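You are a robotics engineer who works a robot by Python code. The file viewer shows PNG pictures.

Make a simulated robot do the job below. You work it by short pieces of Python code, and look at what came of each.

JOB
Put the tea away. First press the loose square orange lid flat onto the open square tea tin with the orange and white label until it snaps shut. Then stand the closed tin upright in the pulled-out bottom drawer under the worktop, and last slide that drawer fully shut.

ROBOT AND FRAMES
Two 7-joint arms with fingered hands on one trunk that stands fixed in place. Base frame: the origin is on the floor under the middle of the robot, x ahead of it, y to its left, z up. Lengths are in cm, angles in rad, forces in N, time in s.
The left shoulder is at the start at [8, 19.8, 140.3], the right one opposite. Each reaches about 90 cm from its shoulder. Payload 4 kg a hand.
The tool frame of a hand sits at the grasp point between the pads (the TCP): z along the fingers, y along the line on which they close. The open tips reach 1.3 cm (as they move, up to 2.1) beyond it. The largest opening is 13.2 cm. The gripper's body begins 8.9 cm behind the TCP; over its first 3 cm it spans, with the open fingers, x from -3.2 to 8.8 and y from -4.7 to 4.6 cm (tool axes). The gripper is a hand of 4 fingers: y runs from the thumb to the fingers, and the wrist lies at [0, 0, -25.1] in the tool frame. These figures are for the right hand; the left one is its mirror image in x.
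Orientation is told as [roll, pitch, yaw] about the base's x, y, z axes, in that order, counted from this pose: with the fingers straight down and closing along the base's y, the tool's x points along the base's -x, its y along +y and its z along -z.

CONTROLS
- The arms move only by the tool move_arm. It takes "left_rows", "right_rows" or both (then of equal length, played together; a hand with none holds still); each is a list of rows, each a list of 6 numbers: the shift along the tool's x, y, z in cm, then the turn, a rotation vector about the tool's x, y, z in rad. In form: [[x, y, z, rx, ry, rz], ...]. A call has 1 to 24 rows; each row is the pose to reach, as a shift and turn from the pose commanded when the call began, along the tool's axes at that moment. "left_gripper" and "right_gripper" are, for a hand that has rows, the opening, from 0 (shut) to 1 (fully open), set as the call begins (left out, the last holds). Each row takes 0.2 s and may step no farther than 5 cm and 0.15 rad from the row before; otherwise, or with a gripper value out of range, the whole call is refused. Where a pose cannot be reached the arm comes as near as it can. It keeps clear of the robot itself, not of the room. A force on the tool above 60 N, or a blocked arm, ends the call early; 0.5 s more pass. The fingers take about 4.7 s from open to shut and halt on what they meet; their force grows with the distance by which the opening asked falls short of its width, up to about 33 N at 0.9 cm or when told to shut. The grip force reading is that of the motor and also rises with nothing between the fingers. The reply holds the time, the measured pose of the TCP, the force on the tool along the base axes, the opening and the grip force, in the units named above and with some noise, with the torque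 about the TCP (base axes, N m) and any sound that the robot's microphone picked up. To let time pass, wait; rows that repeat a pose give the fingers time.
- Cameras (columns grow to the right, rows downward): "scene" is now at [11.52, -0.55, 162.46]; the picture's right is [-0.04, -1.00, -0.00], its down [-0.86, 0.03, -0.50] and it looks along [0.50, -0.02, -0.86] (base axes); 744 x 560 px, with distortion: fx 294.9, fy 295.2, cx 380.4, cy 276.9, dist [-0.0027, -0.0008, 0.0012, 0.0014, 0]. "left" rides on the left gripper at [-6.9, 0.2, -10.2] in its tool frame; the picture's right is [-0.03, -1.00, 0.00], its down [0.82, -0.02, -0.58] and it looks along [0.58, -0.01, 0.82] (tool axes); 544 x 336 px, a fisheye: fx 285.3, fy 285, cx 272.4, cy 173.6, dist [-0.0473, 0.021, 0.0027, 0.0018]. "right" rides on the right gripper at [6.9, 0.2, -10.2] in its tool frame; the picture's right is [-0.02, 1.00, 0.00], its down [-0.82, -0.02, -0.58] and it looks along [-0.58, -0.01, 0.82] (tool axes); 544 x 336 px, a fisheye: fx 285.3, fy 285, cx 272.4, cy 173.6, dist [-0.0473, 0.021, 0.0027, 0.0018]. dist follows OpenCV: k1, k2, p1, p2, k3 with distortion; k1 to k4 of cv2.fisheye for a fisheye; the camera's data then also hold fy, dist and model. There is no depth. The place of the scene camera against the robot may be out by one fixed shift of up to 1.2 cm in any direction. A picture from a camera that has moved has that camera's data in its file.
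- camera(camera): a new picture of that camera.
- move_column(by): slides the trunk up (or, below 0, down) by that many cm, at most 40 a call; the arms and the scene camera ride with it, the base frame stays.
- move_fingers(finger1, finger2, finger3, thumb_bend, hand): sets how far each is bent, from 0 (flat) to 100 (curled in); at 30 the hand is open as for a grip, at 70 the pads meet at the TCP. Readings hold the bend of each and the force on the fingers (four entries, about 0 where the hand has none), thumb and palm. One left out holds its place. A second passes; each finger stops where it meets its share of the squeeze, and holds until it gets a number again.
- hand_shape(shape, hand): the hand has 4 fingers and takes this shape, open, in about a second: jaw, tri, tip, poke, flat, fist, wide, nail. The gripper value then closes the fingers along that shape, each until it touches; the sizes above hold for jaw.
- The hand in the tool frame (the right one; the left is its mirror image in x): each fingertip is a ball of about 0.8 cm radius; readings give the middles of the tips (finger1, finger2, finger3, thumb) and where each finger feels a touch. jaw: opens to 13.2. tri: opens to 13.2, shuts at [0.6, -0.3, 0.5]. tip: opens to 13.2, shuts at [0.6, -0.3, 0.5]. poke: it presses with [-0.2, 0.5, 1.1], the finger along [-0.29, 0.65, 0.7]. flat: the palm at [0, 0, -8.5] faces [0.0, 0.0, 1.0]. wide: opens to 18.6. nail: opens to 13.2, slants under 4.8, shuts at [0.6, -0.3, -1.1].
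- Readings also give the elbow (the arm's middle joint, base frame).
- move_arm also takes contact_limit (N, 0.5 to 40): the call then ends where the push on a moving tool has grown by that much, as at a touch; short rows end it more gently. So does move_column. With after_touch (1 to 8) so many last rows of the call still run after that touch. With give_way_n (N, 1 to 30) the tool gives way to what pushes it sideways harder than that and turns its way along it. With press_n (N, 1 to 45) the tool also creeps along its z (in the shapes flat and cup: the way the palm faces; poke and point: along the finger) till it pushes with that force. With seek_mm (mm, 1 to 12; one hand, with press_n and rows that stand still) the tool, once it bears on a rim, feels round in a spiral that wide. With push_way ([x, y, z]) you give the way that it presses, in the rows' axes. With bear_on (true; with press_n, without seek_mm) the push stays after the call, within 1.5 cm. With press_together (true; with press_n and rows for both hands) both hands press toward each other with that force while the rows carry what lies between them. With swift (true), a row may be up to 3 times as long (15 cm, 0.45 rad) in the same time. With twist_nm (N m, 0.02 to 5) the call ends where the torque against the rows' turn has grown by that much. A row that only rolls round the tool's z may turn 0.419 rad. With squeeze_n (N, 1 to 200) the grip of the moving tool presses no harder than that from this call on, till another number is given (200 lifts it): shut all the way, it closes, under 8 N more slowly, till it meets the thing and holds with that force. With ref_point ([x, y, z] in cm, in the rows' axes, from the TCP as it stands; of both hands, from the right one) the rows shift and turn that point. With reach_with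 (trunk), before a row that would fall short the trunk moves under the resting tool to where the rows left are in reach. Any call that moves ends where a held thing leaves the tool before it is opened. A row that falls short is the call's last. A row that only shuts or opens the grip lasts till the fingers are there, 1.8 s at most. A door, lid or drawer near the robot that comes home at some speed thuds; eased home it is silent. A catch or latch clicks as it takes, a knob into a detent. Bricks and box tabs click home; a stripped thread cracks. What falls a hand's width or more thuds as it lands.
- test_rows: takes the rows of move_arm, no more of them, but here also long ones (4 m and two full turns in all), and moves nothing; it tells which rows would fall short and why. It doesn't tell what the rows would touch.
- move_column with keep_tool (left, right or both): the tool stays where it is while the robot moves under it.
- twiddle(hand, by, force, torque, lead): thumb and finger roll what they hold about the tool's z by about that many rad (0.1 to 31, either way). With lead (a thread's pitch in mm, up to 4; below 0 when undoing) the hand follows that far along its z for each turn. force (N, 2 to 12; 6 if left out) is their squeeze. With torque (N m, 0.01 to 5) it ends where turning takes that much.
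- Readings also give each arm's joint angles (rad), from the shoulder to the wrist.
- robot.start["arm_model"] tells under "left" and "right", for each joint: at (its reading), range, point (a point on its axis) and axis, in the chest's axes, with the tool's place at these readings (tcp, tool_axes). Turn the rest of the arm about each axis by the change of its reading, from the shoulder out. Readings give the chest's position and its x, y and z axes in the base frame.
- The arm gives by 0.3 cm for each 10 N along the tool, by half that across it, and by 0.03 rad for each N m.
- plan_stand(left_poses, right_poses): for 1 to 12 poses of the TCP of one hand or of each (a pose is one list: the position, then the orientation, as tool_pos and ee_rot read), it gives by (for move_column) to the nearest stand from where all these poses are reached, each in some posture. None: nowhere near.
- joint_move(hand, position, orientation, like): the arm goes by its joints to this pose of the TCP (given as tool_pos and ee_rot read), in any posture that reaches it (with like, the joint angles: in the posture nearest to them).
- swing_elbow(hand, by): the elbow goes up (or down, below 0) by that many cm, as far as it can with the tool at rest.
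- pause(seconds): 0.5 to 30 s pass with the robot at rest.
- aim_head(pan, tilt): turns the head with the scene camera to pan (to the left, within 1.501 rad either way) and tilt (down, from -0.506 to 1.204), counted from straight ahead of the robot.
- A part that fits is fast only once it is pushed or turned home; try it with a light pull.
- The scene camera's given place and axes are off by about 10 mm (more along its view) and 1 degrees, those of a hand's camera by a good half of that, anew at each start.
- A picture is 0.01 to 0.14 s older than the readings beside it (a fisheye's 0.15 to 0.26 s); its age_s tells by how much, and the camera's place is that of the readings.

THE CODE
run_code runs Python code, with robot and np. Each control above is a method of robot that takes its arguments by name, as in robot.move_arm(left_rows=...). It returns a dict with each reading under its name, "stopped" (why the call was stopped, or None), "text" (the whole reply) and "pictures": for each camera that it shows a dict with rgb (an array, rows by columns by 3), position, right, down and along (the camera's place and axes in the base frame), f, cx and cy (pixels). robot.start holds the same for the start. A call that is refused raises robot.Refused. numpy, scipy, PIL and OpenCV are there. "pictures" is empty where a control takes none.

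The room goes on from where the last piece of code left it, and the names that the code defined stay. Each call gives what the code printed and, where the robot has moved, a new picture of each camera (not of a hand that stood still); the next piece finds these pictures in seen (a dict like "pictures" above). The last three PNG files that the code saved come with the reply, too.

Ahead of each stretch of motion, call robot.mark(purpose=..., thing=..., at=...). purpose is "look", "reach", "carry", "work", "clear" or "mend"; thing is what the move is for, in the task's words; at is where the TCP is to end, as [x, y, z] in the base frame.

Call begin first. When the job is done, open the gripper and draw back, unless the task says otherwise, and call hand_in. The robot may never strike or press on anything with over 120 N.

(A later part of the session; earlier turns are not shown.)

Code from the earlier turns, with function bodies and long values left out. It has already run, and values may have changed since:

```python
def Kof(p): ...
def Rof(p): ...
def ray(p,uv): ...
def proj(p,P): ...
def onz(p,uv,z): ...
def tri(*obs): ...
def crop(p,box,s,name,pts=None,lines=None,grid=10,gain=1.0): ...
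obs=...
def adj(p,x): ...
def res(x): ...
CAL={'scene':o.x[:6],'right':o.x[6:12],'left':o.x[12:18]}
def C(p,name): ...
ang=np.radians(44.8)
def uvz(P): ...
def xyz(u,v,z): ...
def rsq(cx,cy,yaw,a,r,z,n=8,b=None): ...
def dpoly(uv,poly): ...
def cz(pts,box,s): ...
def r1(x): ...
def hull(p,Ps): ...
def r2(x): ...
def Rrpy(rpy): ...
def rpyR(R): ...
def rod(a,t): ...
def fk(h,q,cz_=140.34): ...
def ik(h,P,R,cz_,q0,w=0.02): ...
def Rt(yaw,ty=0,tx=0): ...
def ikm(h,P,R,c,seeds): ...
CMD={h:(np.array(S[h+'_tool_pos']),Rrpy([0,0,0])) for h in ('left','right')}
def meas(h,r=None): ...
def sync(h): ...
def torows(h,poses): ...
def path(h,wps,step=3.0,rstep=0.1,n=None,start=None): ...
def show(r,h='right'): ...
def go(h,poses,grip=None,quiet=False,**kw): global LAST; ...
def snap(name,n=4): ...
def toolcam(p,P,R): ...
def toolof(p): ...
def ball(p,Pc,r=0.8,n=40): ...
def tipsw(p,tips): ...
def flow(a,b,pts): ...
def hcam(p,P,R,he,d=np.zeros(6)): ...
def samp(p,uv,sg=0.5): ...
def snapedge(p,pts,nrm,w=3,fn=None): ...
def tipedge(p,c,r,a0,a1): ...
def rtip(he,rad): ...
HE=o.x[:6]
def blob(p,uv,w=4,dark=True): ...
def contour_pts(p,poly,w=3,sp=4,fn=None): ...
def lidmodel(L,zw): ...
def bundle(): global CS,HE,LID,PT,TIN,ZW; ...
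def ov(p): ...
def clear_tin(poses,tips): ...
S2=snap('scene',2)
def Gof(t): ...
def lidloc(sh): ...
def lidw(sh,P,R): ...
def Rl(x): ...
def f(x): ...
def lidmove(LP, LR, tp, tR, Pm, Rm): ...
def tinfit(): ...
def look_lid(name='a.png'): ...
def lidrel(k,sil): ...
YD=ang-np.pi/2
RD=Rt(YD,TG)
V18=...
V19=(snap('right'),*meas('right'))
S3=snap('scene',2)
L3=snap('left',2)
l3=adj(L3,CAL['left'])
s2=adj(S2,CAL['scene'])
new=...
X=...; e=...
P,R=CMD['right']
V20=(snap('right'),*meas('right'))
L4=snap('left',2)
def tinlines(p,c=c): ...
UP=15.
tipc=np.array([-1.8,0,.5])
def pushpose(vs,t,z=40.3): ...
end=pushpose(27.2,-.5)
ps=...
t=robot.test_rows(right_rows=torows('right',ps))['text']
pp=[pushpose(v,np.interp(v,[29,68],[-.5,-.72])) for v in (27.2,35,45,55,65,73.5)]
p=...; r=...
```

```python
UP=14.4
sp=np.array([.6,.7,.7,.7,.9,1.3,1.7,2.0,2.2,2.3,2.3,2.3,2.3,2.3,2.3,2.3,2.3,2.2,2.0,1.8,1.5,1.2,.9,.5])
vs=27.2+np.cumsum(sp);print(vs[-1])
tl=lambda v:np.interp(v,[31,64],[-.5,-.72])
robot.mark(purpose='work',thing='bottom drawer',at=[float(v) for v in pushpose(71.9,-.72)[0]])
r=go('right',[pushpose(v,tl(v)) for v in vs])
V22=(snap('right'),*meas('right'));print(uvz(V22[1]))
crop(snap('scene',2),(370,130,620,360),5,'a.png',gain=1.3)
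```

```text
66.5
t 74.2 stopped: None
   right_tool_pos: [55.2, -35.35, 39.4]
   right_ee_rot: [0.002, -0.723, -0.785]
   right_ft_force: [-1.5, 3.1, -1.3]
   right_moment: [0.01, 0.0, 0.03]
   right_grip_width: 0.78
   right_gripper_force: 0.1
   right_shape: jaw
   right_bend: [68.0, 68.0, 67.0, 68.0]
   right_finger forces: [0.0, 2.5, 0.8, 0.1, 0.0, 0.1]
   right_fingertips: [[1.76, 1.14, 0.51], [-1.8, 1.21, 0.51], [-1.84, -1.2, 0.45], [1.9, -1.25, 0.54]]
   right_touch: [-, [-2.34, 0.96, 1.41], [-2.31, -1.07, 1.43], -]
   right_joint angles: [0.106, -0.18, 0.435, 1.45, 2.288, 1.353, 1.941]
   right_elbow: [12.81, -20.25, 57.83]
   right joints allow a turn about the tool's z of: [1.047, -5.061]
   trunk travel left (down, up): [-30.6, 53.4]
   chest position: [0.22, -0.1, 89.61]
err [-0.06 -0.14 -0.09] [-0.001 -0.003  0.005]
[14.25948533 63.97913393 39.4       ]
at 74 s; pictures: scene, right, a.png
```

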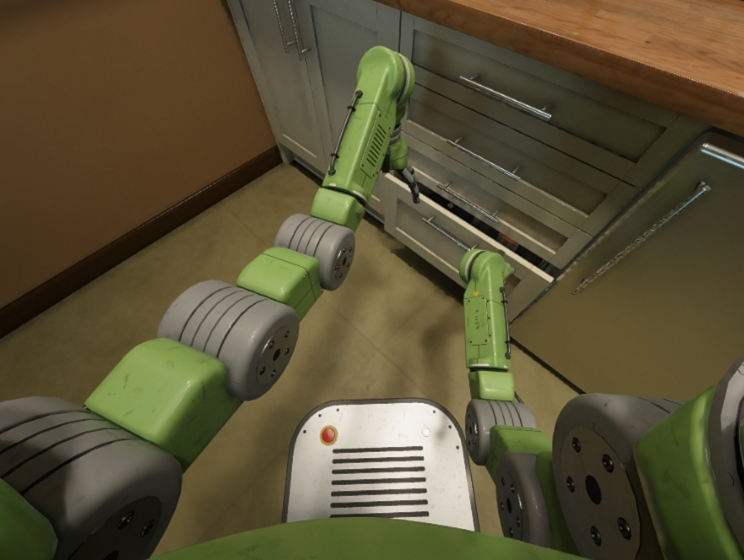

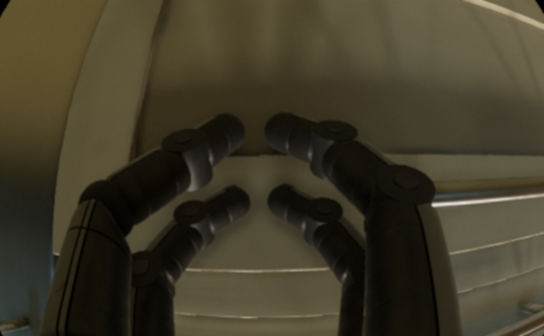

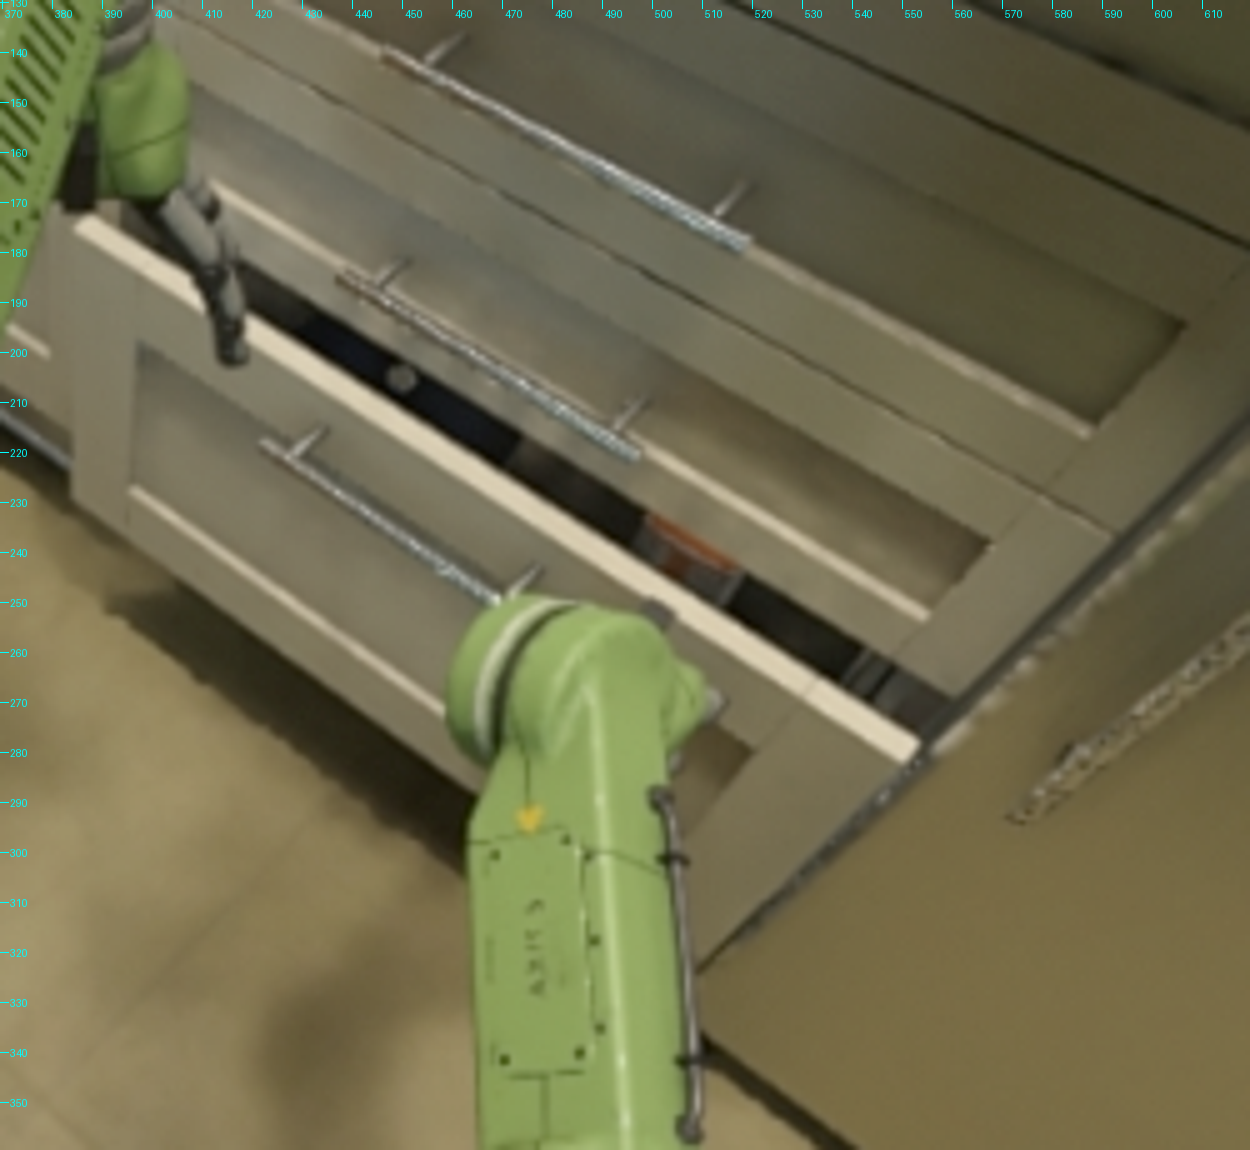

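```python
vs=list(np.arange(67,71.1,.5))+list(np.arange(71.3,73.5,.3))
r=go('right',[pushpose(v,-.72) for v in vs],contact_limit=10)
V23=(snap('right'),*meas('right'));print(uvz(V23[1]))
crop(snap('scene',2),(370,130,620,360),5,'a.png',gain=1.3)
```

```text
t 77.5 stopped: stopped in row 14 (right hand): the force on the tool changed by as much as was asked; the commanded pose now lies on the row's line, as far along as the tool got
   right_tool_pos: [58.88, -38.85, 39.4]
   right_ee_rot: [0.003, -0.722, -0.789]
   right_ft_force: [-2.3, 3.2, 0.0]
   right_moment: [-0.01, -0.02, 0.02]
   right_grip_width: 0.78
   right_gripper_force: 0.1
   right_shape: jaw
   right_bend: [68.0, 68.0, 68.0, 68.0]
   right_finger forces: [0.0, 1.9, 1.5, 0.1, 0.1, 0.1]
   right_fingertips: [[1.76, 1.14, 0.51], [-1.8, 1.21, 0.51], [-1.84, -1.2, 0.45], [1.9, -1.25, 0.54]]
   right_touch: [-, [-2.29, 0.97, 1.43], [-2.28, -0.98, 1.36], -]
   right_joint angles: [0.185, -0.03, 0.398, 1.312, 2.351, 1.285, 1.901]
   right_elbow: [16.62, -21.25, 58.68]
   right joints allow a turn about the tool's z of: [1.047, -5.061]
   trunk travel left (down, up): [-30.7, 53.3]
   chest position: [0.22, -0.11, 89.61]
   heard: click
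   stopped in row 14 (right hand): the force on the tool changed by as much as was asked; the commanded pose now lies on the row's line, as far along as the tool got
err [-1.24  1.25 -0.09] [ 0.    -0.003  0.002]
[14.40448591 69.0556854  39.4       ]
at 78 s; pictures: scene, right, a.png
```

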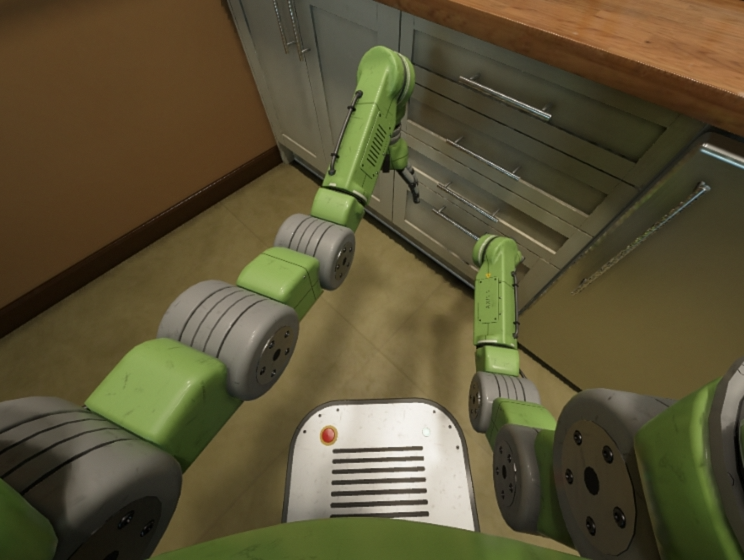

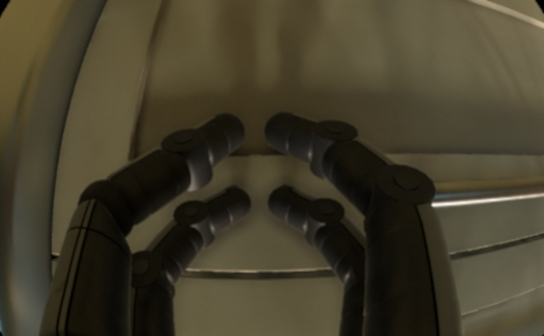

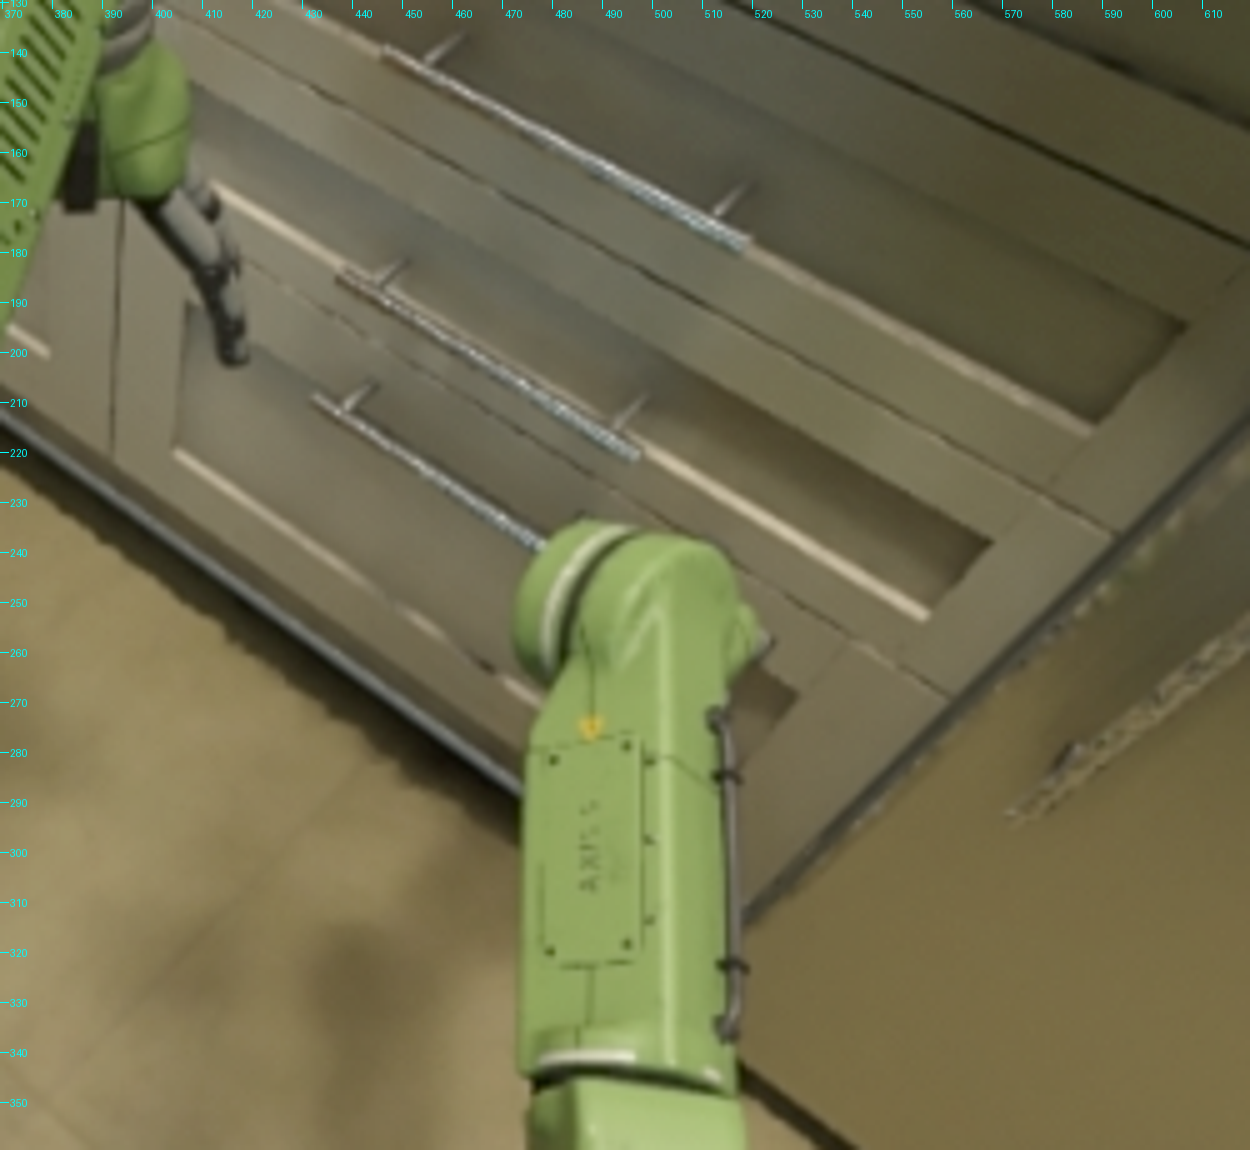

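```python
e=xyz(13.5,50,46)
robot.mark(purpose='clear',thing='bottom drawer',at=[float(v) for v in e])
r=go('right',path('right',[(xyz(14,62,40.5),Rt(YD,-.72)),(e,Rt(YD,-.65))],n=12),grip=1)
crop(snap('scene',2),(370,130,620,360),5,'a.png',gain=1.3)
crop(snap('right',2),(0,0,544,336),2,'b.png',gain=1.3,grid=0)
```

```text
t 80.4 stopped: None
   right_tool_pos: [44.81, -26.08, 46.04]
   right_ee_rot: [0.003, -0.652, -0.793]
   right_ft_force: [-0.1, 0.1, 0.1]
   right_moment: [0.03, -0.03, -0.01]
   right_grip_width: 13.16
   right_gripper_force: 0.1
   right_shape: jaw
   right_bend: [30.0, 30.0, 30.0, 30.0]
   right_finger forces: [0.0, 0.0, 0.0, 0.1, 0.1, 0.0]
   right_fingertips: [[1.8, 7.36, 0.59], [-1.81, 7.43, 0.59], [-1.82, -7.49, 0.45], [1.83, -7.4, 0.59]]
   right_joint angles: [-0.175, -0.543, 0.634, 1.833, 2.039, 1.84, 1.874]
   right_elbow: [4.36, -20.1, 58.7]
   right joints allow a turn about the tool's z of: [1.222, -5.236]
   trunk travel left (down, up): [-30.7, 53.3]
   chest position: [0.18, -0.11, 89.61]
err [-0.   -0.11  0.04] [ 0.    -0.003 -0.002]
at 80 s; pictures: scene, right, a.png, b.png
```

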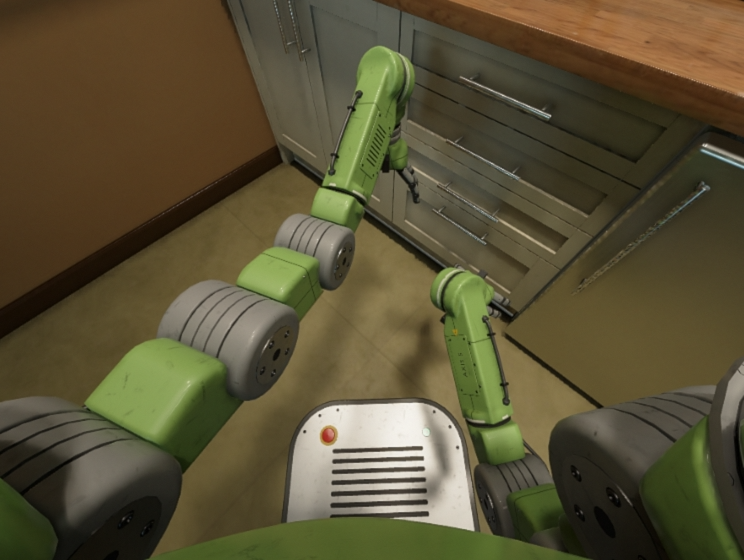

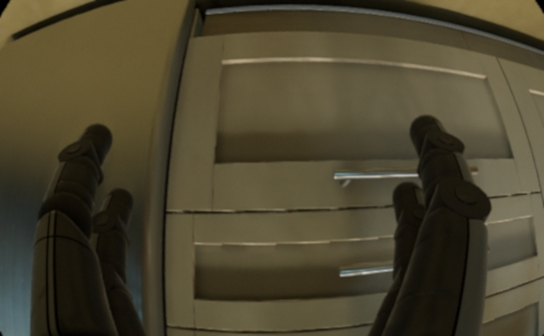

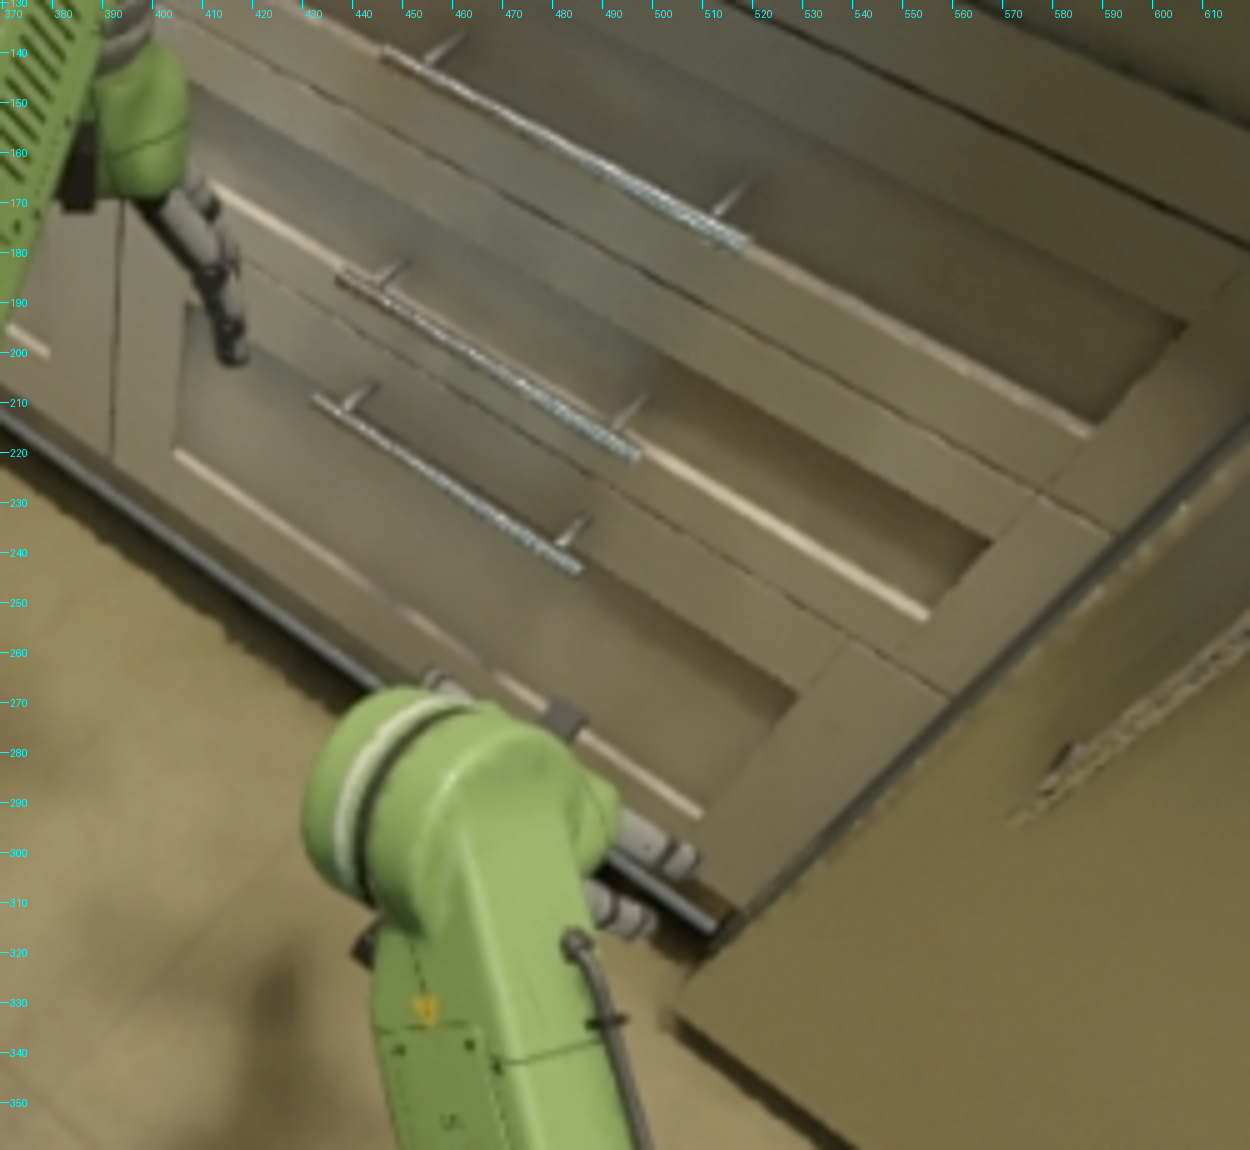

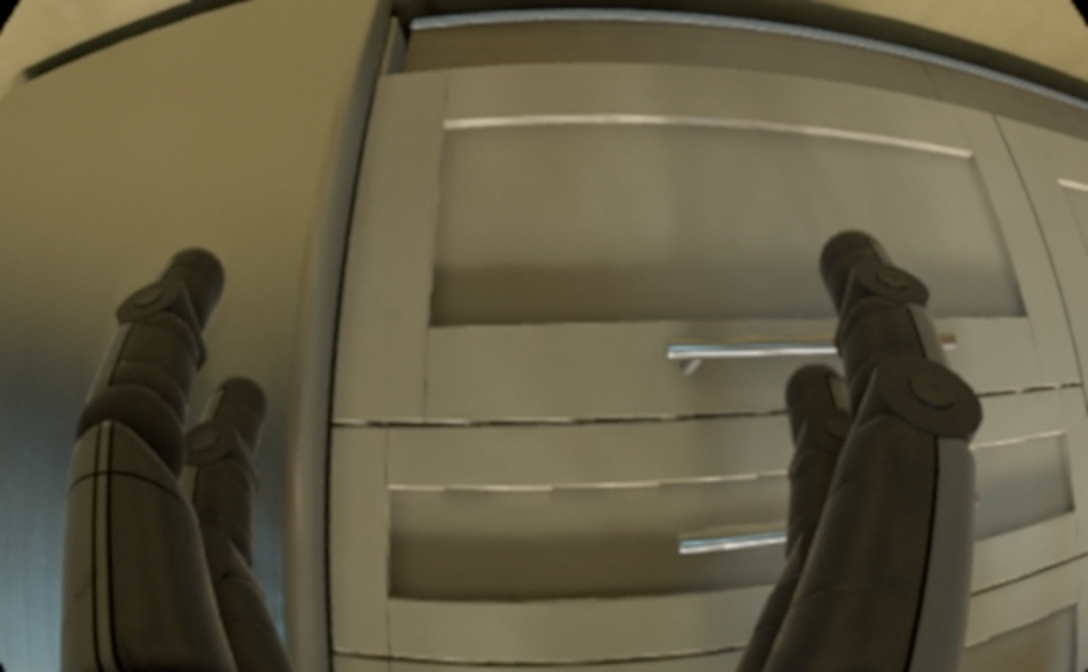

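Request:
hand_in()

```text
Handed in.
```

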